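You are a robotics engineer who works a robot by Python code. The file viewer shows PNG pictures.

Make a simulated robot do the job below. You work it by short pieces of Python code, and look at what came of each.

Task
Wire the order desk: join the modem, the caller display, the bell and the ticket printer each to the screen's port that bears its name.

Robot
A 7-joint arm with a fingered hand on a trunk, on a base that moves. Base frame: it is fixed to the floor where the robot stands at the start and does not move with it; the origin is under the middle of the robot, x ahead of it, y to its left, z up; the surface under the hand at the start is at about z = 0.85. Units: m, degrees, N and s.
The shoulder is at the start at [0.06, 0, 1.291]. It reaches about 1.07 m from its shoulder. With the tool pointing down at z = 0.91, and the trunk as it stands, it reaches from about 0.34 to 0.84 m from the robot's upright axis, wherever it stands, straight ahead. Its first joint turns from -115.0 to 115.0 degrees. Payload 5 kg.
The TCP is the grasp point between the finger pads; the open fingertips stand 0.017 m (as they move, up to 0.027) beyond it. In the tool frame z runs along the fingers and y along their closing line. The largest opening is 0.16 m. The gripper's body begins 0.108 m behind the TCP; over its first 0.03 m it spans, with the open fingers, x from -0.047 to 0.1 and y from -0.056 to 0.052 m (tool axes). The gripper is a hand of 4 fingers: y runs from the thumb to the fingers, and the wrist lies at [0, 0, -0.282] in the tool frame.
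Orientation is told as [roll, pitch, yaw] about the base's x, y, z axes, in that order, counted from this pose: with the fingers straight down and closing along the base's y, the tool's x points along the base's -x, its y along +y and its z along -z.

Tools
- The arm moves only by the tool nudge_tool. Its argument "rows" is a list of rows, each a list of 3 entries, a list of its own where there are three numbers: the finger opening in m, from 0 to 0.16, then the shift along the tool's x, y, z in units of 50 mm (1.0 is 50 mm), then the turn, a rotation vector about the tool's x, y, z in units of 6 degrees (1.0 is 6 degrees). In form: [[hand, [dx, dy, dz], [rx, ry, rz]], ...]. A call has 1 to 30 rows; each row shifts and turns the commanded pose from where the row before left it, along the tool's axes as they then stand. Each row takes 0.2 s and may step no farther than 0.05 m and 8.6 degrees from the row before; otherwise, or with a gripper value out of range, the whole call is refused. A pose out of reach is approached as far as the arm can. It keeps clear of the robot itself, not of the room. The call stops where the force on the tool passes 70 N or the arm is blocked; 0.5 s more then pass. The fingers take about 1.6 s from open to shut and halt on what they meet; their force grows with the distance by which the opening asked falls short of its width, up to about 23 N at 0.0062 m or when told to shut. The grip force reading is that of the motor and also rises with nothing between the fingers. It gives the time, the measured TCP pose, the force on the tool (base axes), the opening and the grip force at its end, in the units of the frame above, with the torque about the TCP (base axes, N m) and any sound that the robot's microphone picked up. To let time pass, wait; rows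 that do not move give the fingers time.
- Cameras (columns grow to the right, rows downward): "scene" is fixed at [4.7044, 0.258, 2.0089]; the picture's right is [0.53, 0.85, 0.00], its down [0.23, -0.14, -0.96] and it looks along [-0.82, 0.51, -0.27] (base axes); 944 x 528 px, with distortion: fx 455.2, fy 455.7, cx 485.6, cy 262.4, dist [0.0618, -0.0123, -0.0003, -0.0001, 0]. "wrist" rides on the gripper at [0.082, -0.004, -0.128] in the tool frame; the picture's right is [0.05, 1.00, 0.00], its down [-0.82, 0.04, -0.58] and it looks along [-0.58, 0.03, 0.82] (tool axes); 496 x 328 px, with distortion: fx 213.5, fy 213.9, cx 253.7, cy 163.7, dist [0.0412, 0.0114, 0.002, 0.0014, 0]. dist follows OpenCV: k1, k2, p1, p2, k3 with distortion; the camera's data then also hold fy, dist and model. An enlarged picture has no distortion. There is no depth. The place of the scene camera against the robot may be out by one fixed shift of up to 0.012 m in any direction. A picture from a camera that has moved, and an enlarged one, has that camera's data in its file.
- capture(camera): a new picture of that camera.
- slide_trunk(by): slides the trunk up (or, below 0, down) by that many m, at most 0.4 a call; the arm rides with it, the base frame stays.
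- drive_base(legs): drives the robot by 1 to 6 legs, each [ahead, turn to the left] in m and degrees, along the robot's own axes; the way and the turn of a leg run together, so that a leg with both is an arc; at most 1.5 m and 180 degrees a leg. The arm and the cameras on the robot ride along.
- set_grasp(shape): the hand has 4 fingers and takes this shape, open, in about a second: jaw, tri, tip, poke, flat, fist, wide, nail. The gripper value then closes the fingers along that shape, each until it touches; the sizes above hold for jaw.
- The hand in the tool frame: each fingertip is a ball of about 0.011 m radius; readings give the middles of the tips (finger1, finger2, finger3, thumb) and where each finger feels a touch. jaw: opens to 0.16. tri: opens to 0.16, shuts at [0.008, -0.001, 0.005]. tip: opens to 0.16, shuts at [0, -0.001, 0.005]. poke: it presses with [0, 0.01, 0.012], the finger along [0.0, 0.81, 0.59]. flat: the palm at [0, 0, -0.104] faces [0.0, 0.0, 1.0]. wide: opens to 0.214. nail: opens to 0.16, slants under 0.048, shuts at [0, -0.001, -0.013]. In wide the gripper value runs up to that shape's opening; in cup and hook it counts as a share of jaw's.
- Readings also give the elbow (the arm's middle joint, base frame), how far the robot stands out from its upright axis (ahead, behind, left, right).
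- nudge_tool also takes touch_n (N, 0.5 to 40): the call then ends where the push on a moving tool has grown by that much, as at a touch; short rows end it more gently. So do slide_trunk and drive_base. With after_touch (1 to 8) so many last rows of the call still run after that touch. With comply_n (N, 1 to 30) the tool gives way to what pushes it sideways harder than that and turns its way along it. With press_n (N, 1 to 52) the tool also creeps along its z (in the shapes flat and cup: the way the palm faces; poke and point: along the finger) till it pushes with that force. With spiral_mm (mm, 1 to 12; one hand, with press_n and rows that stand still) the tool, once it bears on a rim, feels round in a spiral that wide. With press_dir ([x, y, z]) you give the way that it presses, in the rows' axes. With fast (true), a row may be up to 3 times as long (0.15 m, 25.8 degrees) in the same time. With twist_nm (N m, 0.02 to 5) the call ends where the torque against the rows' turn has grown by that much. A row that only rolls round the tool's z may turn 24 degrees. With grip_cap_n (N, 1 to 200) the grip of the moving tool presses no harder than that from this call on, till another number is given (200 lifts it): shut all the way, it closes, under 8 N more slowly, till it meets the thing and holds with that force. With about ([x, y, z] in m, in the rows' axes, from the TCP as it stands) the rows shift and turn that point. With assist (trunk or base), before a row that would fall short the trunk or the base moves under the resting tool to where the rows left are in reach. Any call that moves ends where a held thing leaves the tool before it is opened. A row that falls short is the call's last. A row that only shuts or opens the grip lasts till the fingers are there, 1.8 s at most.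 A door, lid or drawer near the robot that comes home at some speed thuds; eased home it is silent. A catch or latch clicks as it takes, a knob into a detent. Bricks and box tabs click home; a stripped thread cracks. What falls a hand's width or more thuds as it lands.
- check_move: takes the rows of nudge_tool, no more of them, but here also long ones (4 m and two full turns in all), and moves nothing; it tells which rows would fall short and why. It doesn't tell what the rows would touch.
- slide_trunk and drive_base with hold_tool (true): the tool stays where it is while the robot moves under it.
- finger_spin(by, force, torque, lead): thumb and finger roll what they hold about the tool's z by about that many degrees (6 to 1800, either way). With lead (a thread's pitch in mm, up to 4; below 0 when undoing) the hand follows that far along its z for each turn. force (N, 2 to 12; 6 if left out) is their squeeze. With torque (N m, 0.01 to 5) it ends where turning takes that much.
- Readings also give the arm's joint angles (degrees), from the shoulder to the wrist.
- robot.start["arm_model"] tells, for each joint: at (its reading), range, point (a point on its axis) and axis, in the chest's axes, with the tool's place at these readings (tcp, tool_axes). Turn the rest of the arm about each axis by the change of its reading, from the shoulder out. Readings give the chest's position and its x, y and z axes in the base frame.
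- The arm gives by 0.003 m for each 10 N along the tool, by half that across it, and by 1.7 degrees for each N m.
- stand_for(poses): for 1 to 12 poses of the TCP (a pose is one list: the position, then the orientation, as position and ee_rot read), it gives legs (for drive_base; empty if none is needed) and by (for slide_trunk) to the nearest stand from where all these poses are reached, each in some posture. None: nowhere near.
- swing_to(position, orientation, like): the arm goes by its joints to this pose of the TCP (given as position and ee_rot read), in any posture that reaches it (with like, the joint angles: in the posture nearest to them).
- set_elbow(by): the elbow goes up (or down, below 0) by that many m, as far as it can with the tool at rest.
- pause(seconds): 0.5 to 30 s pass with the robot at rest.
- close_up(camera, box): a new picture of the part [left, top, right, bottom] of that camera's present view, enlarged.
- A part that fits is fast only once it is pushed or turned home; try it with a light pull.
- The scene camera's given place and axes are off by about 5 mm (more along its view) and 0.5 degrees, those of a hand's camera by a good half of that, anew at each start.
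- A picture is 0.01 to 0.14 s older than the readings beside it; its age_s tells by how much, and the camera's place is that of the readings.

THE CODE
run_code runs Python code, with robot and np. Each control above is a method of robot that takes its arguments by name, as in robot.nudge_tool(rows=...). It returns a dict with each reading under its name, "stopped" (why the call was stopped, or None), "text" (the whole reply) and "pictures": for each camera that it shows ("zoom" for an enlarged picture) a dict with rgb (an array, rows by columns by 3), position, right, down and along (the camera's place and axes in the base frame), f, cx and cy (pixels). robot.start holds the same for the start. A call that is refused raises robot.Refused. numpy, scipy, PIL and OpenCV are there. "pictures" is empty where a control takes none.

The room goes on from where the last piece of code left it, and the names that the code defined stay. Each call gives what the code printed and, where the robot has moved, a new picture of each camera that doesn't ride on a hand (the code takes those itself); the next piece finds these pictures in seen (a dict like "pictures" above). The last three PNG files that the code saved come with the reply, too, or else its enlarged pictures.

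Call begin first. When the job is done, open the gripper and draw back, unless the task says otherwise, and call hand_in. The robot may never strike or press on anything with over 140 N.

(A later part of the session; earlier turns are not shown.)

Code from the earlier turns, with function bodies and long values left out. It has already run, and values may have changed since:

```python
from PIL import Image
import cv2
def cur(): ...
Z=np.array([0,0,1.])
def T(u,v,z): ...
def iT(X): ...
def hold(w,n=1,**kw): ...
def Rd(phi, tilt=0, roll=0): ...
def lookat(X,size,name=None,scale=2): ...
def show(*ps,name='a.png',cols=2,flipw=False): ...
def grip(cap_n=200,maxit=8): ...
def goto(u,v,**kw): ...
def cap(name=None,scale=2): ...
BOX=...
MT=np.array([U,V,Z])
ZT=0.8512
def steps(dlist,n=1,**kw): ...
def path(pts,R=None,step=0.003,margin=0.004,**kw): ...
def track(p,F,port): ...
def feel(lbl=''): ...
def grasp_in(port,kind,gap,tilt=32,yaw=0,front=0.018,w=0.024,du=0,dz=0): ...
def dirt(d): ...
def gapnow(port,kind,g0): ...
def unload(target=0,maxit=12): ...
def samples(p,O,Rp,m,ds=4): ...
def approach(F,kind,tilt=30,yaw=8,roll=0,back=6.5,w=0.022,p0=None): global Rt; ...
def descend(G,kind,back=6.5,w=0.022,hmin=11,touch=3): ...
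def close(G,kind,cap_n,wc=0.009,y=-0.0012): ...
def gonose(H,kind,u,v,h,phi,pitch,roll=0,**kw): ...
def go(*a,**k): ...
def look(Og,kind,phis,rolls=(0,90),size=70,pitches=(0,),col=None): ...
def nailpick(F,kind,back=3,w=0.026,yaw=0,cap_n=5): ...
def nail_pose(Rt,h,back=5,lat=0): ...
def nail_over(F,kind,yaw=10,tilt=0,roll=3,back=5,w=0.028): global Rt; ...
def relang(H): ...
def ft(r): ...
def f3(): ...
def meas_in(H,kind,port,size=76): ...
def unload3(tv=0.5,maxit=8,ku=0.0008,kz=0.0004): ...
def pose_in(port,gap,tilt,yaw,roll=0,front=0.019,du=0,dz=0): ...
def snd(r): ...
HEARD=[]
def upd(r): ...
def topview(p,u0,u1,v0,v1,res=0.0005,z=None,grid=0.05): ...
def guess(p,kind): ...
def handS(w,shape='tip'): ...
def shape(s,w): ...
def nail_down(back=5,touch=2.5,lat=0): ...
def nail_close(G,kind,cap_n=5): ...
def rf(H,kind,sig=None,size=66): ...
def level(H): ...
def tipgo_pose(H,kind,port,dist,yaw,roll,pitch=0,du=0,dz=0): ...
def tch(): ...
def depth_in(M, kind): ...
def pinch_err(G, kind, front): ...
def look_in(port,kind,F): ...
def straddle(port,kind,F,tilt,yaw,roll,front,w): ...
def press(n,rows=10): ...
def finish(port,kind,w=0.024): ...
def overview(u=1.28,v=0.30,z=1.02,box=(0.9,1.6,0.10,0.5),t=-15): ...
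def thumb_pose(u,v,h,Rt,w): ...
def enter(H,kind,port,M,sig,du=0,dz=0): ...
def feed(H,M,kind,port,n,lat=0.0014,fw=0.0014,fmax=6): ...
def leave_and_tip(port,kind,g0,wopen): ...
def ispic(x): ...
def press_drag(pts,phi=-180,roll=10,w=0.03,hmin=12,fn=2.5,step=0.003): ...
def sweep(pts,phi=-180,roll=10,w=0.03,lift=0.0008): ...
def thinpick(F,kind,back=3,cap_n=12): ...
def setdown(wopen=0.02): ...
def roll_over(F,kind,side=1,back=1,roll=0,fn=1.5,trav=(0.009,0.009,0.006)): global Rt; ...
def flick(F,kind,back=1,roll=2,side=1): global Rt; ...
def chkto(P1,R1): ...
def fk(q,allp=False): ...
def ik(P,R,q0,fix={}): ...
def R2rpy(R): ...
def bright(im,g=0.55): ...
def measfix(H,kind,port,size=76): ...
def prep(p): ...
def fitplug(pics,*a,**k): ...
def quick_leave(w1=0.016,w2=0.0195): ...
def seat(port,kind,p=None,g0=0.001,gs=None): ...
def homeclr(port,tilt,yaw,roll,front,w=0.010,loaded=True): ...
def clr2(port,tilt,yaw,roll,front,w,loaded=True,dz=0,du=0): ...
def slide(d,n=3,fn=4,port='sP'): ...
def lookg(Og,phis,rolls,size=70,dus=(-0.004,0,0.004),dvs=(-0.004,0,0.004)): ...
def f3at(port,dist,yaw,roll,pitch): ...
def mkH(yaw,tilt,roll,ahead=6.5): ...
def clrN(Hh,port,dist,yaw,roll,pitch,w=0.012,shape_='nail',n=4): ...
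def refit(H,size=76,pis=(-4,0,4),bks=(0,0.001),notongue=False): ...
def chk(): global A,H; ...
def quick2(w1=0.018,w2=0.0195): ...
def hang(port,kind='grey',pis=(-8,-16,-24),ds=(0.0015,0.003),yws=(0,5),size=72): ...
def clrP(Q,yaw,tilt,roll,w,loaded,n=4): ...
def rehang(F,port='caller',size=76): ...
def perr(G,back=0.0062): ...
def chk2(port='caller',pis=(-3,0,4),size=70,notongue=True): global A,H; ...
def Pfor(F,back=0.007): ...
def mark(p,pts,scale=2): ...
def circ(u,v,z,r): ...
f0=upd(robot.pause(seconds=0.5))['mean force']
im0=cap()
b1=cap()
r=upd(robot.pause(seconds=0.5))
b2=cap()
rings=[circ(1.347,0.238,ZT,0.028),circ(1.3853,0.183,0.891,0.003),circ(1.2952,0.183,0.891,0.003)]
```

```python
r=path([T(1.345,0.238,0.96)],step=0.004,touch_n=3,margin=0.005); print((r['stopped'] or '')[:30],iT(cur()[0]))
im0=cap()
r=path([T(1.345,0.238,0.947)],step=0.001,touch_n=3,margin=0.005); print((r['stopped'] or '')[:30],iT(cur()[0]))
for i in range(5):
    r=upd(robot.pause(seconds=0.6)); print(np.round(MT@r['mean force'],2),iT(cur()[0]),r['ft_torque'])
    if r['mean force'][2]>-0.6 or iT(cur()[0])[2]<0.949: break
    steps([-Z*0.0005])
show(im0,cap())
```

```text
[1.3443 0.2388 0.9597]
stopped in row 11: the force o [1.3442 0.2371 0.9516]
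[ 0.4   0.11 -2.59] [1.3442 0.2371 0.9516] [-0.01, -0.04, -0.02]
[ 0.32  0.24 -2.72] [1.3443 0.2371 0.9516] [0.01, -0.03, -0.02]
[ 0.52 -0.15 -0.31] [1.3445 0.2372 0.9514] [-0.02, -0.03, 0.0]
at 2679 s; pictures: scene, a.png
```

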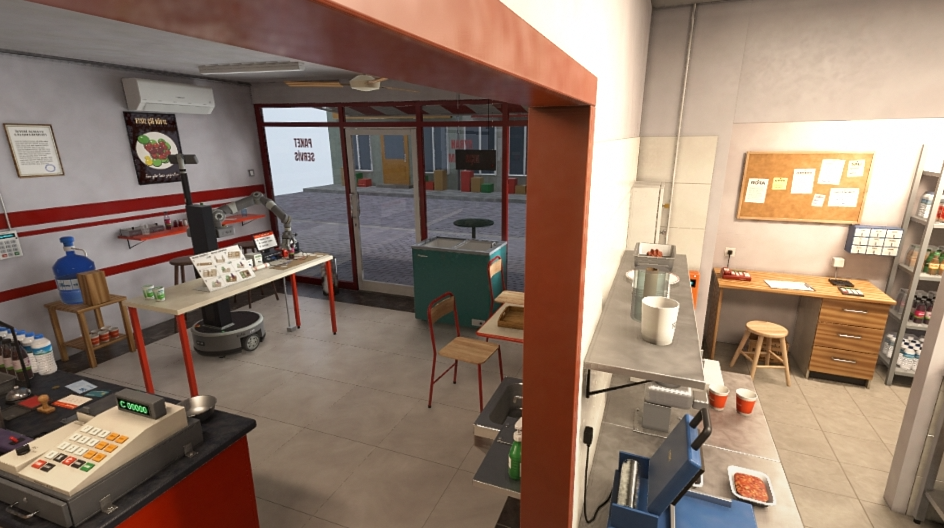

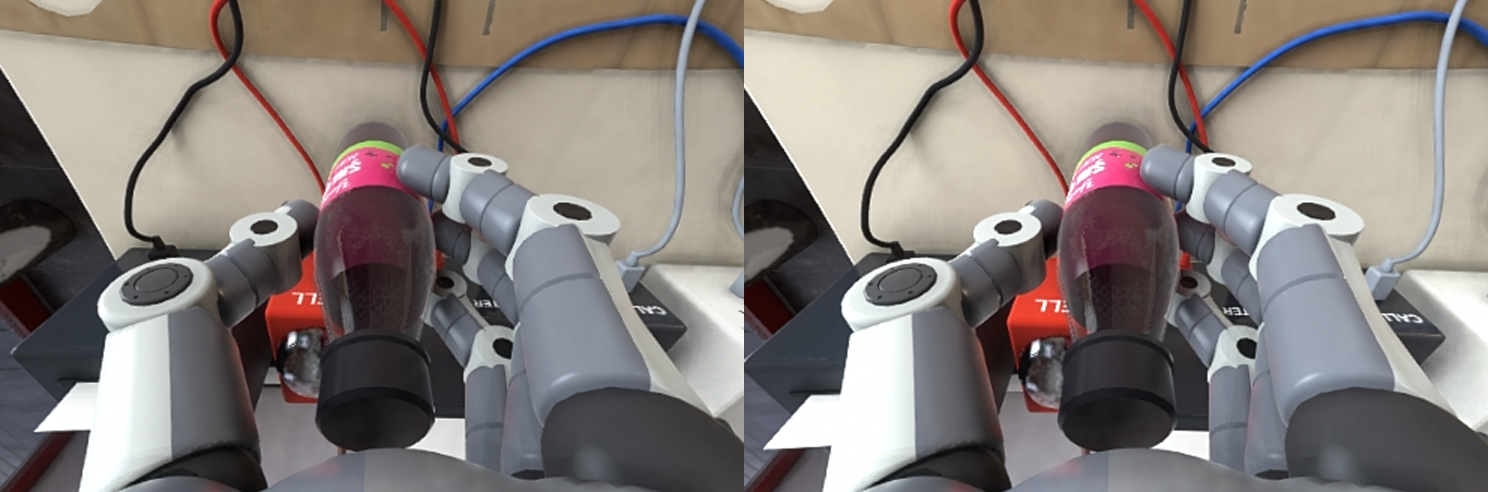

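```python
hold(0,2,grip_cap_n=5)
for w_ in(0.052,0.064,0.08,0.10):
    r=hold(w_,3); print(w_,tch(),r['contact_force'])
upd(robot.pause(seconds=1.0)); im0=cap()
r=path([T(1.346,0.238,1.09)],step=0.008,touch_n=3,margin=0.005); print(r['stopped'],iT(cur()[0]),tch())
BOX['bottle']=[1.319,1.375,0.21,0.266,0.85,1.04]
upd(robot.pause(seconds=1.0)); b=cap()
show(im0,mark(b,[circ(1.347,0.2375,ZT,0.027),circ(1.347,0.2375,1.035,0.014)]))
```

```text
0.052 [None, None, None, [-2, -28, 4]] [-0.8, 0.8, -0.4]
0.064 [None, None, None, None] [-0.1, 0.1, -0.4]
0.08 [None, None, None, None] [-0.5, 0.3, 0.5]
0.1 [None, None, None, None] [0.9, -0.2, 0.2]
None [1.3458 0.2383 1.0917] [None, None, None, None]
at 2693 s; pictures: scene, a.png
```

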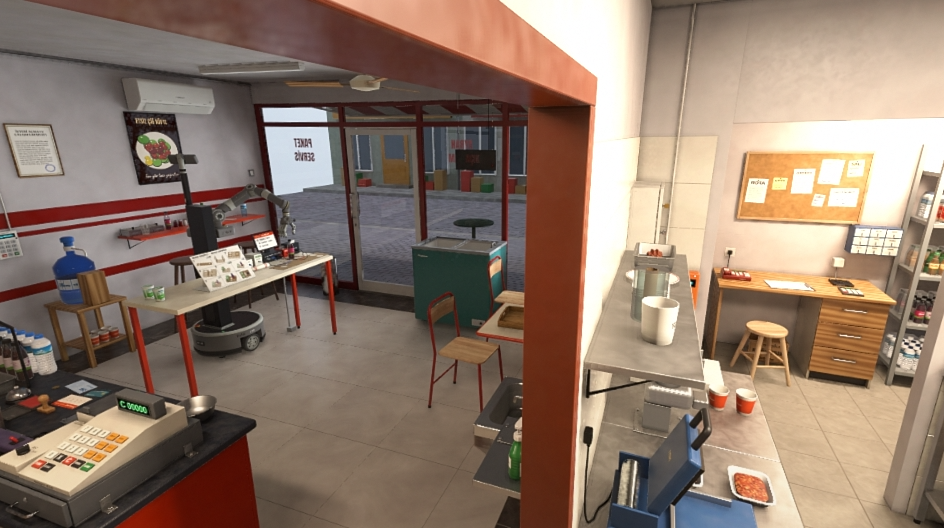

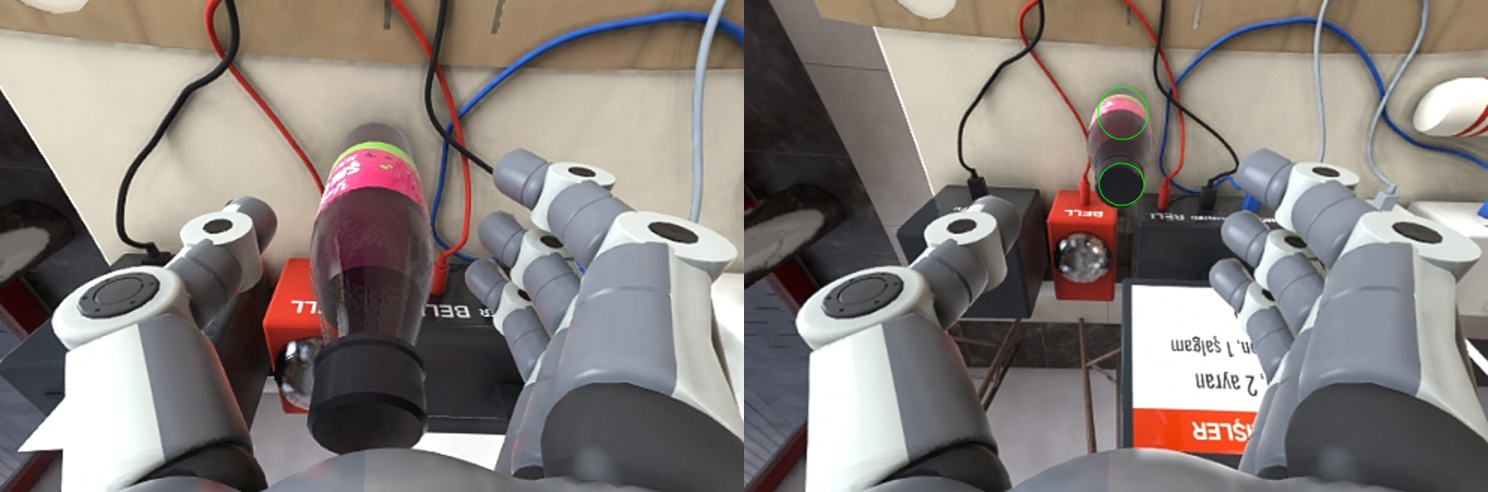

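```python
go(1.30,0.33,1.13,Rd(-180,0),w=0.16,margin=0.01)
go(1.21,0.33,1.10,Rd(-180,-8),margin=0.01); upd(robot.pause(seconds=1.0)); b=cap()
z1=lookat(T(1.22,0.15,0.90),110); z2=lookat(T(1.0,0.16,0.90),130); z3=lookat(T(1.45,0.16,0.90),130)
rot=lambda p:np.asarray(p['rgb'])[::-1,::-1].copy()
show(rot(b),rot(z1),rot(z2),rot(z3))
s0=np.asarray(robot.start['pictures']['scene']['rgb']).astype('uint8'); s1=np.asarray(robot.capture(camera='scene')['pictures']['scene']['rgb']).astype('uint8')
cr=lambda s:cv2.resize(s[215:325,120:345],None,fx=5,fy=5,interpolation=cv2.INTER_CUBIC)
Image.fromarray(np.vstack([cr(s0),cr(s1)])).save('c.png')
```

```text
go [1.3    0.3309 1.1315] clr 0.0643 thumb bottle F [0.1, 0.5, -0.2] J [32, 58, -63, 75, 23, 91, 58]  
go [1.2106 0.3305 1.098 ] clr 0.074 thumb bottle F [0.5, 0.6, 1.0] J [30, 54, -66, 94, 36, 71, 50]
at 2696 s; pictures: scene, a.png, c.png
```

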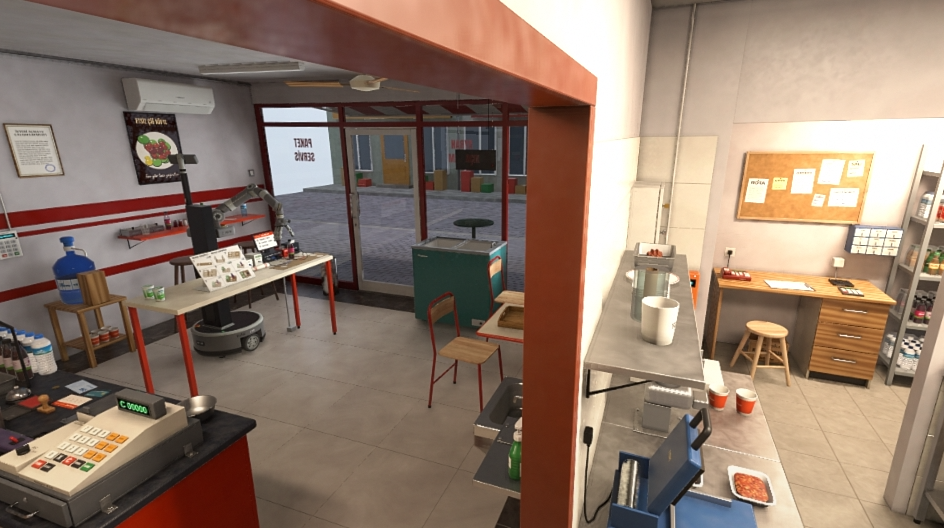

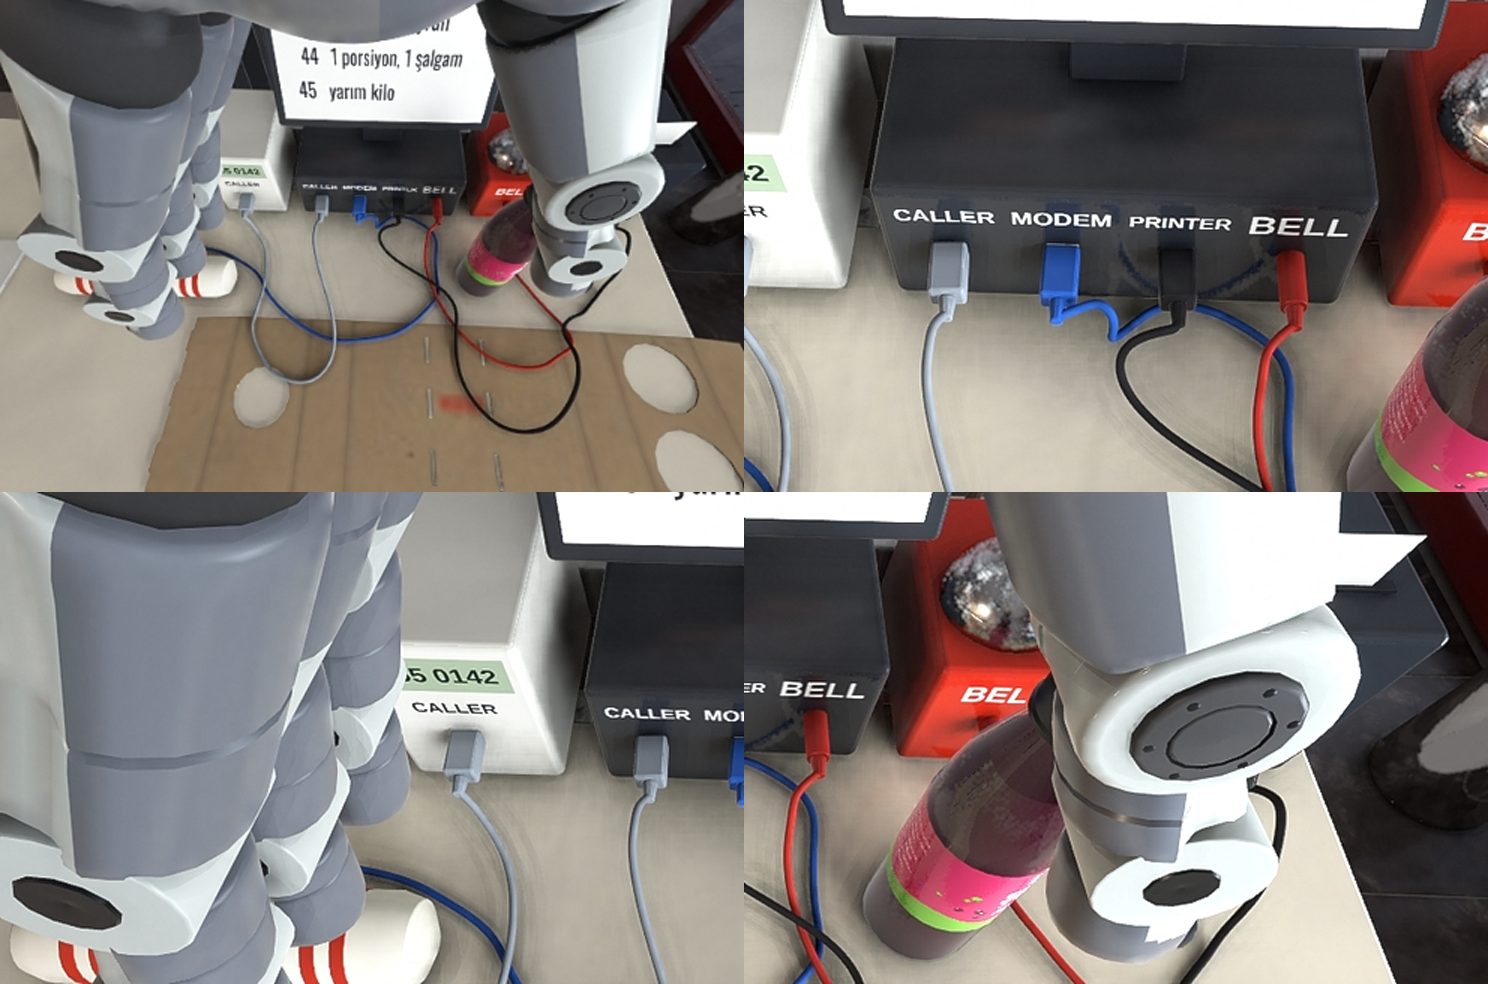

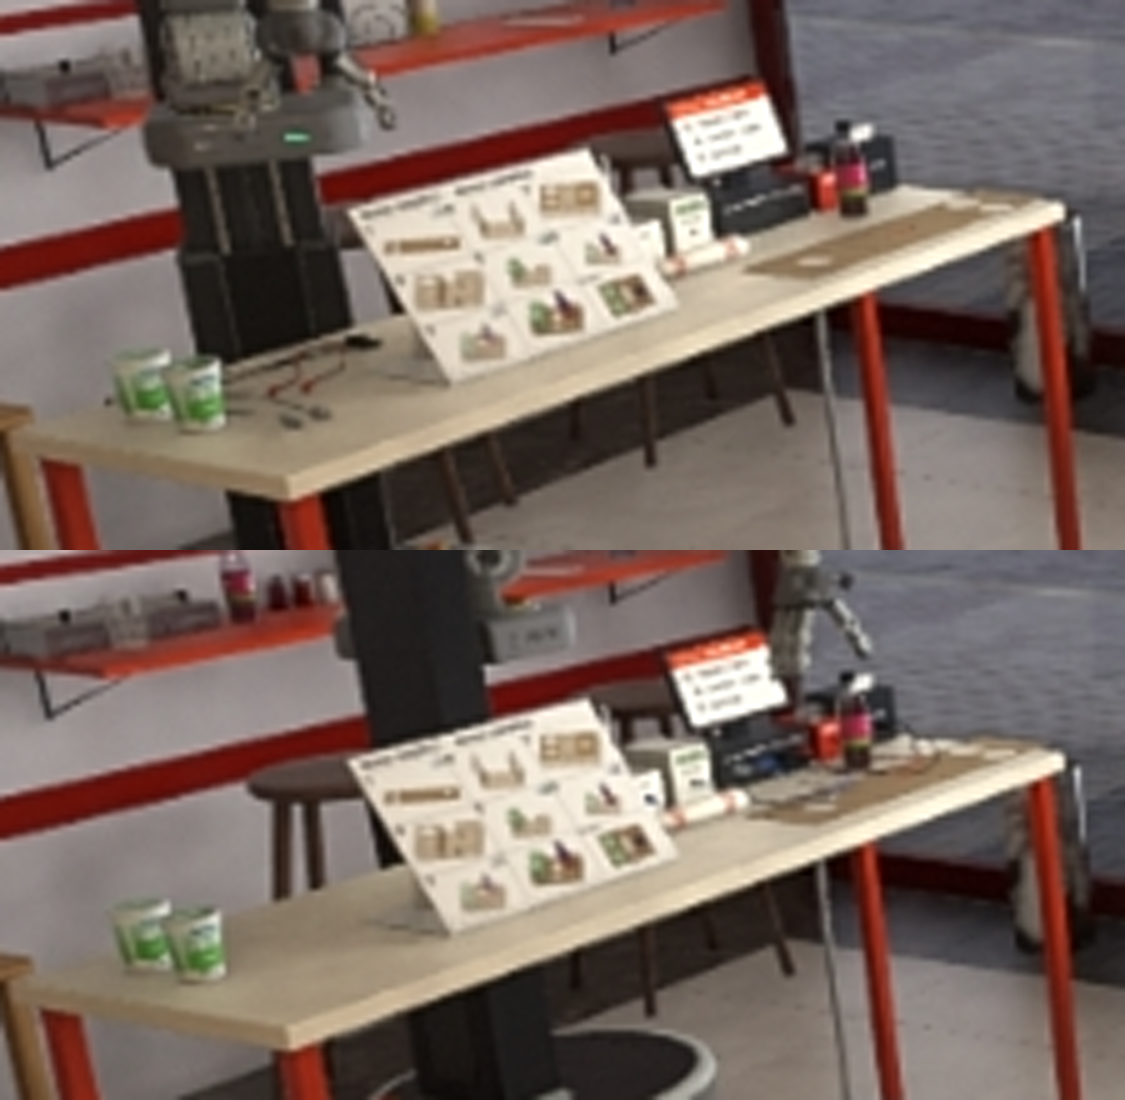

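```python
go(1.12,0.40,1.24,Rd(-180,-5),margin=0.02)
r=upd(robot.pause(seconds=5)); print(r['mean force'],r['width'],tch(),snd(r),HEARD[-4:])
b=cap(); z1=lookat(T(1.12,0.20,0.88),150)
show(rot(b),rot(z1))
```

```text
go [1.1218 0.3988 1.2414] clr 0.082 thumb bottle F [0.8, 0.3, -0.6] J [49, 51, -66, 69, 17, 97, 42]  
[0.21, -0.02, -0.03] 0.1589 [None, None, None, None] [] [(None, ['heard: snap']), (None, ['heard: snap']), (None, ['heard: snap']), (None, ['heard: snap'])]
at 2702 s; pictures: scene, a.png
```

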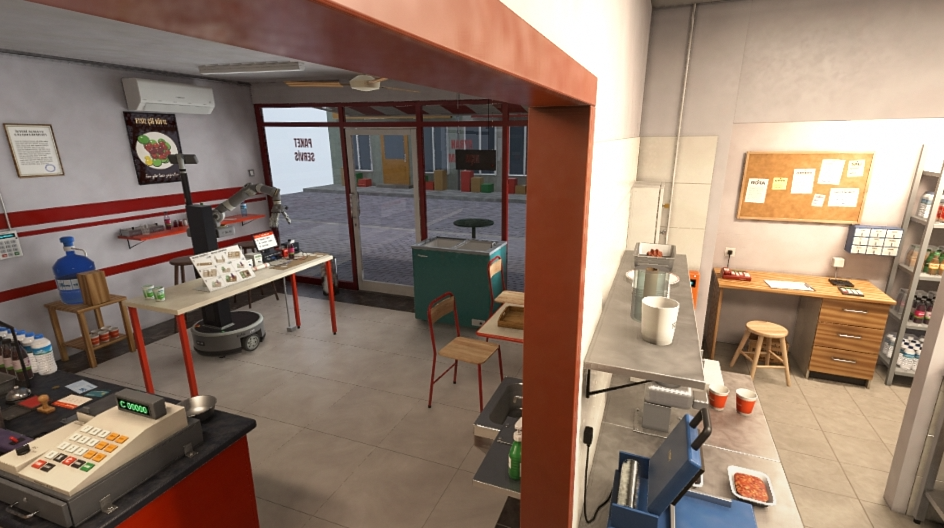

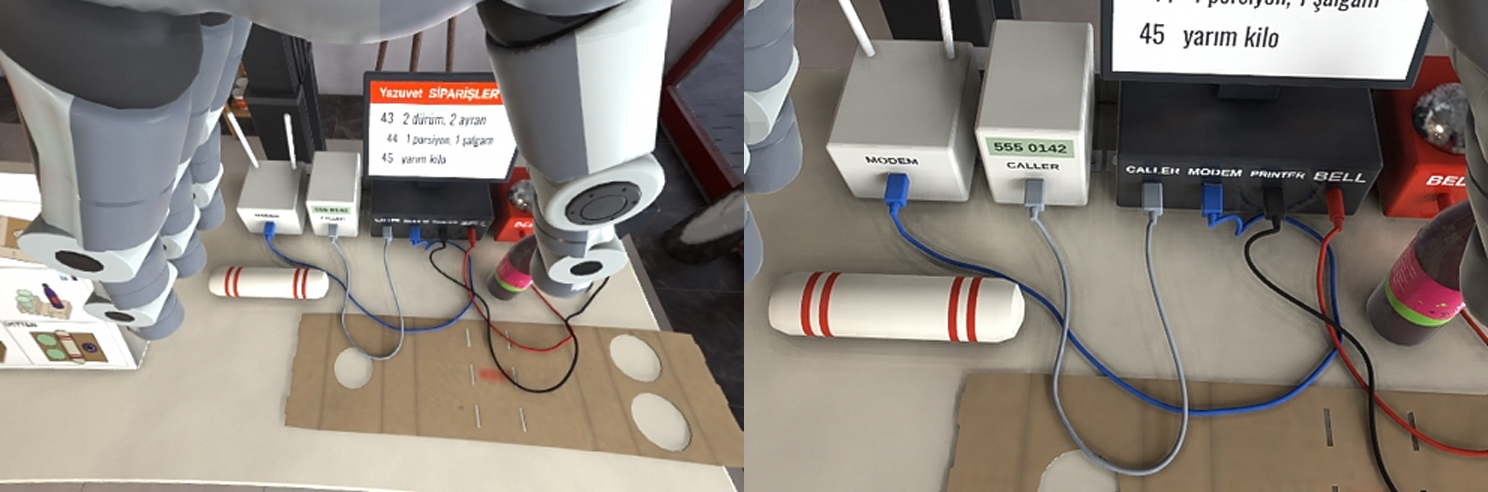

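Request:
hand_in()

```text
Handed in.
```

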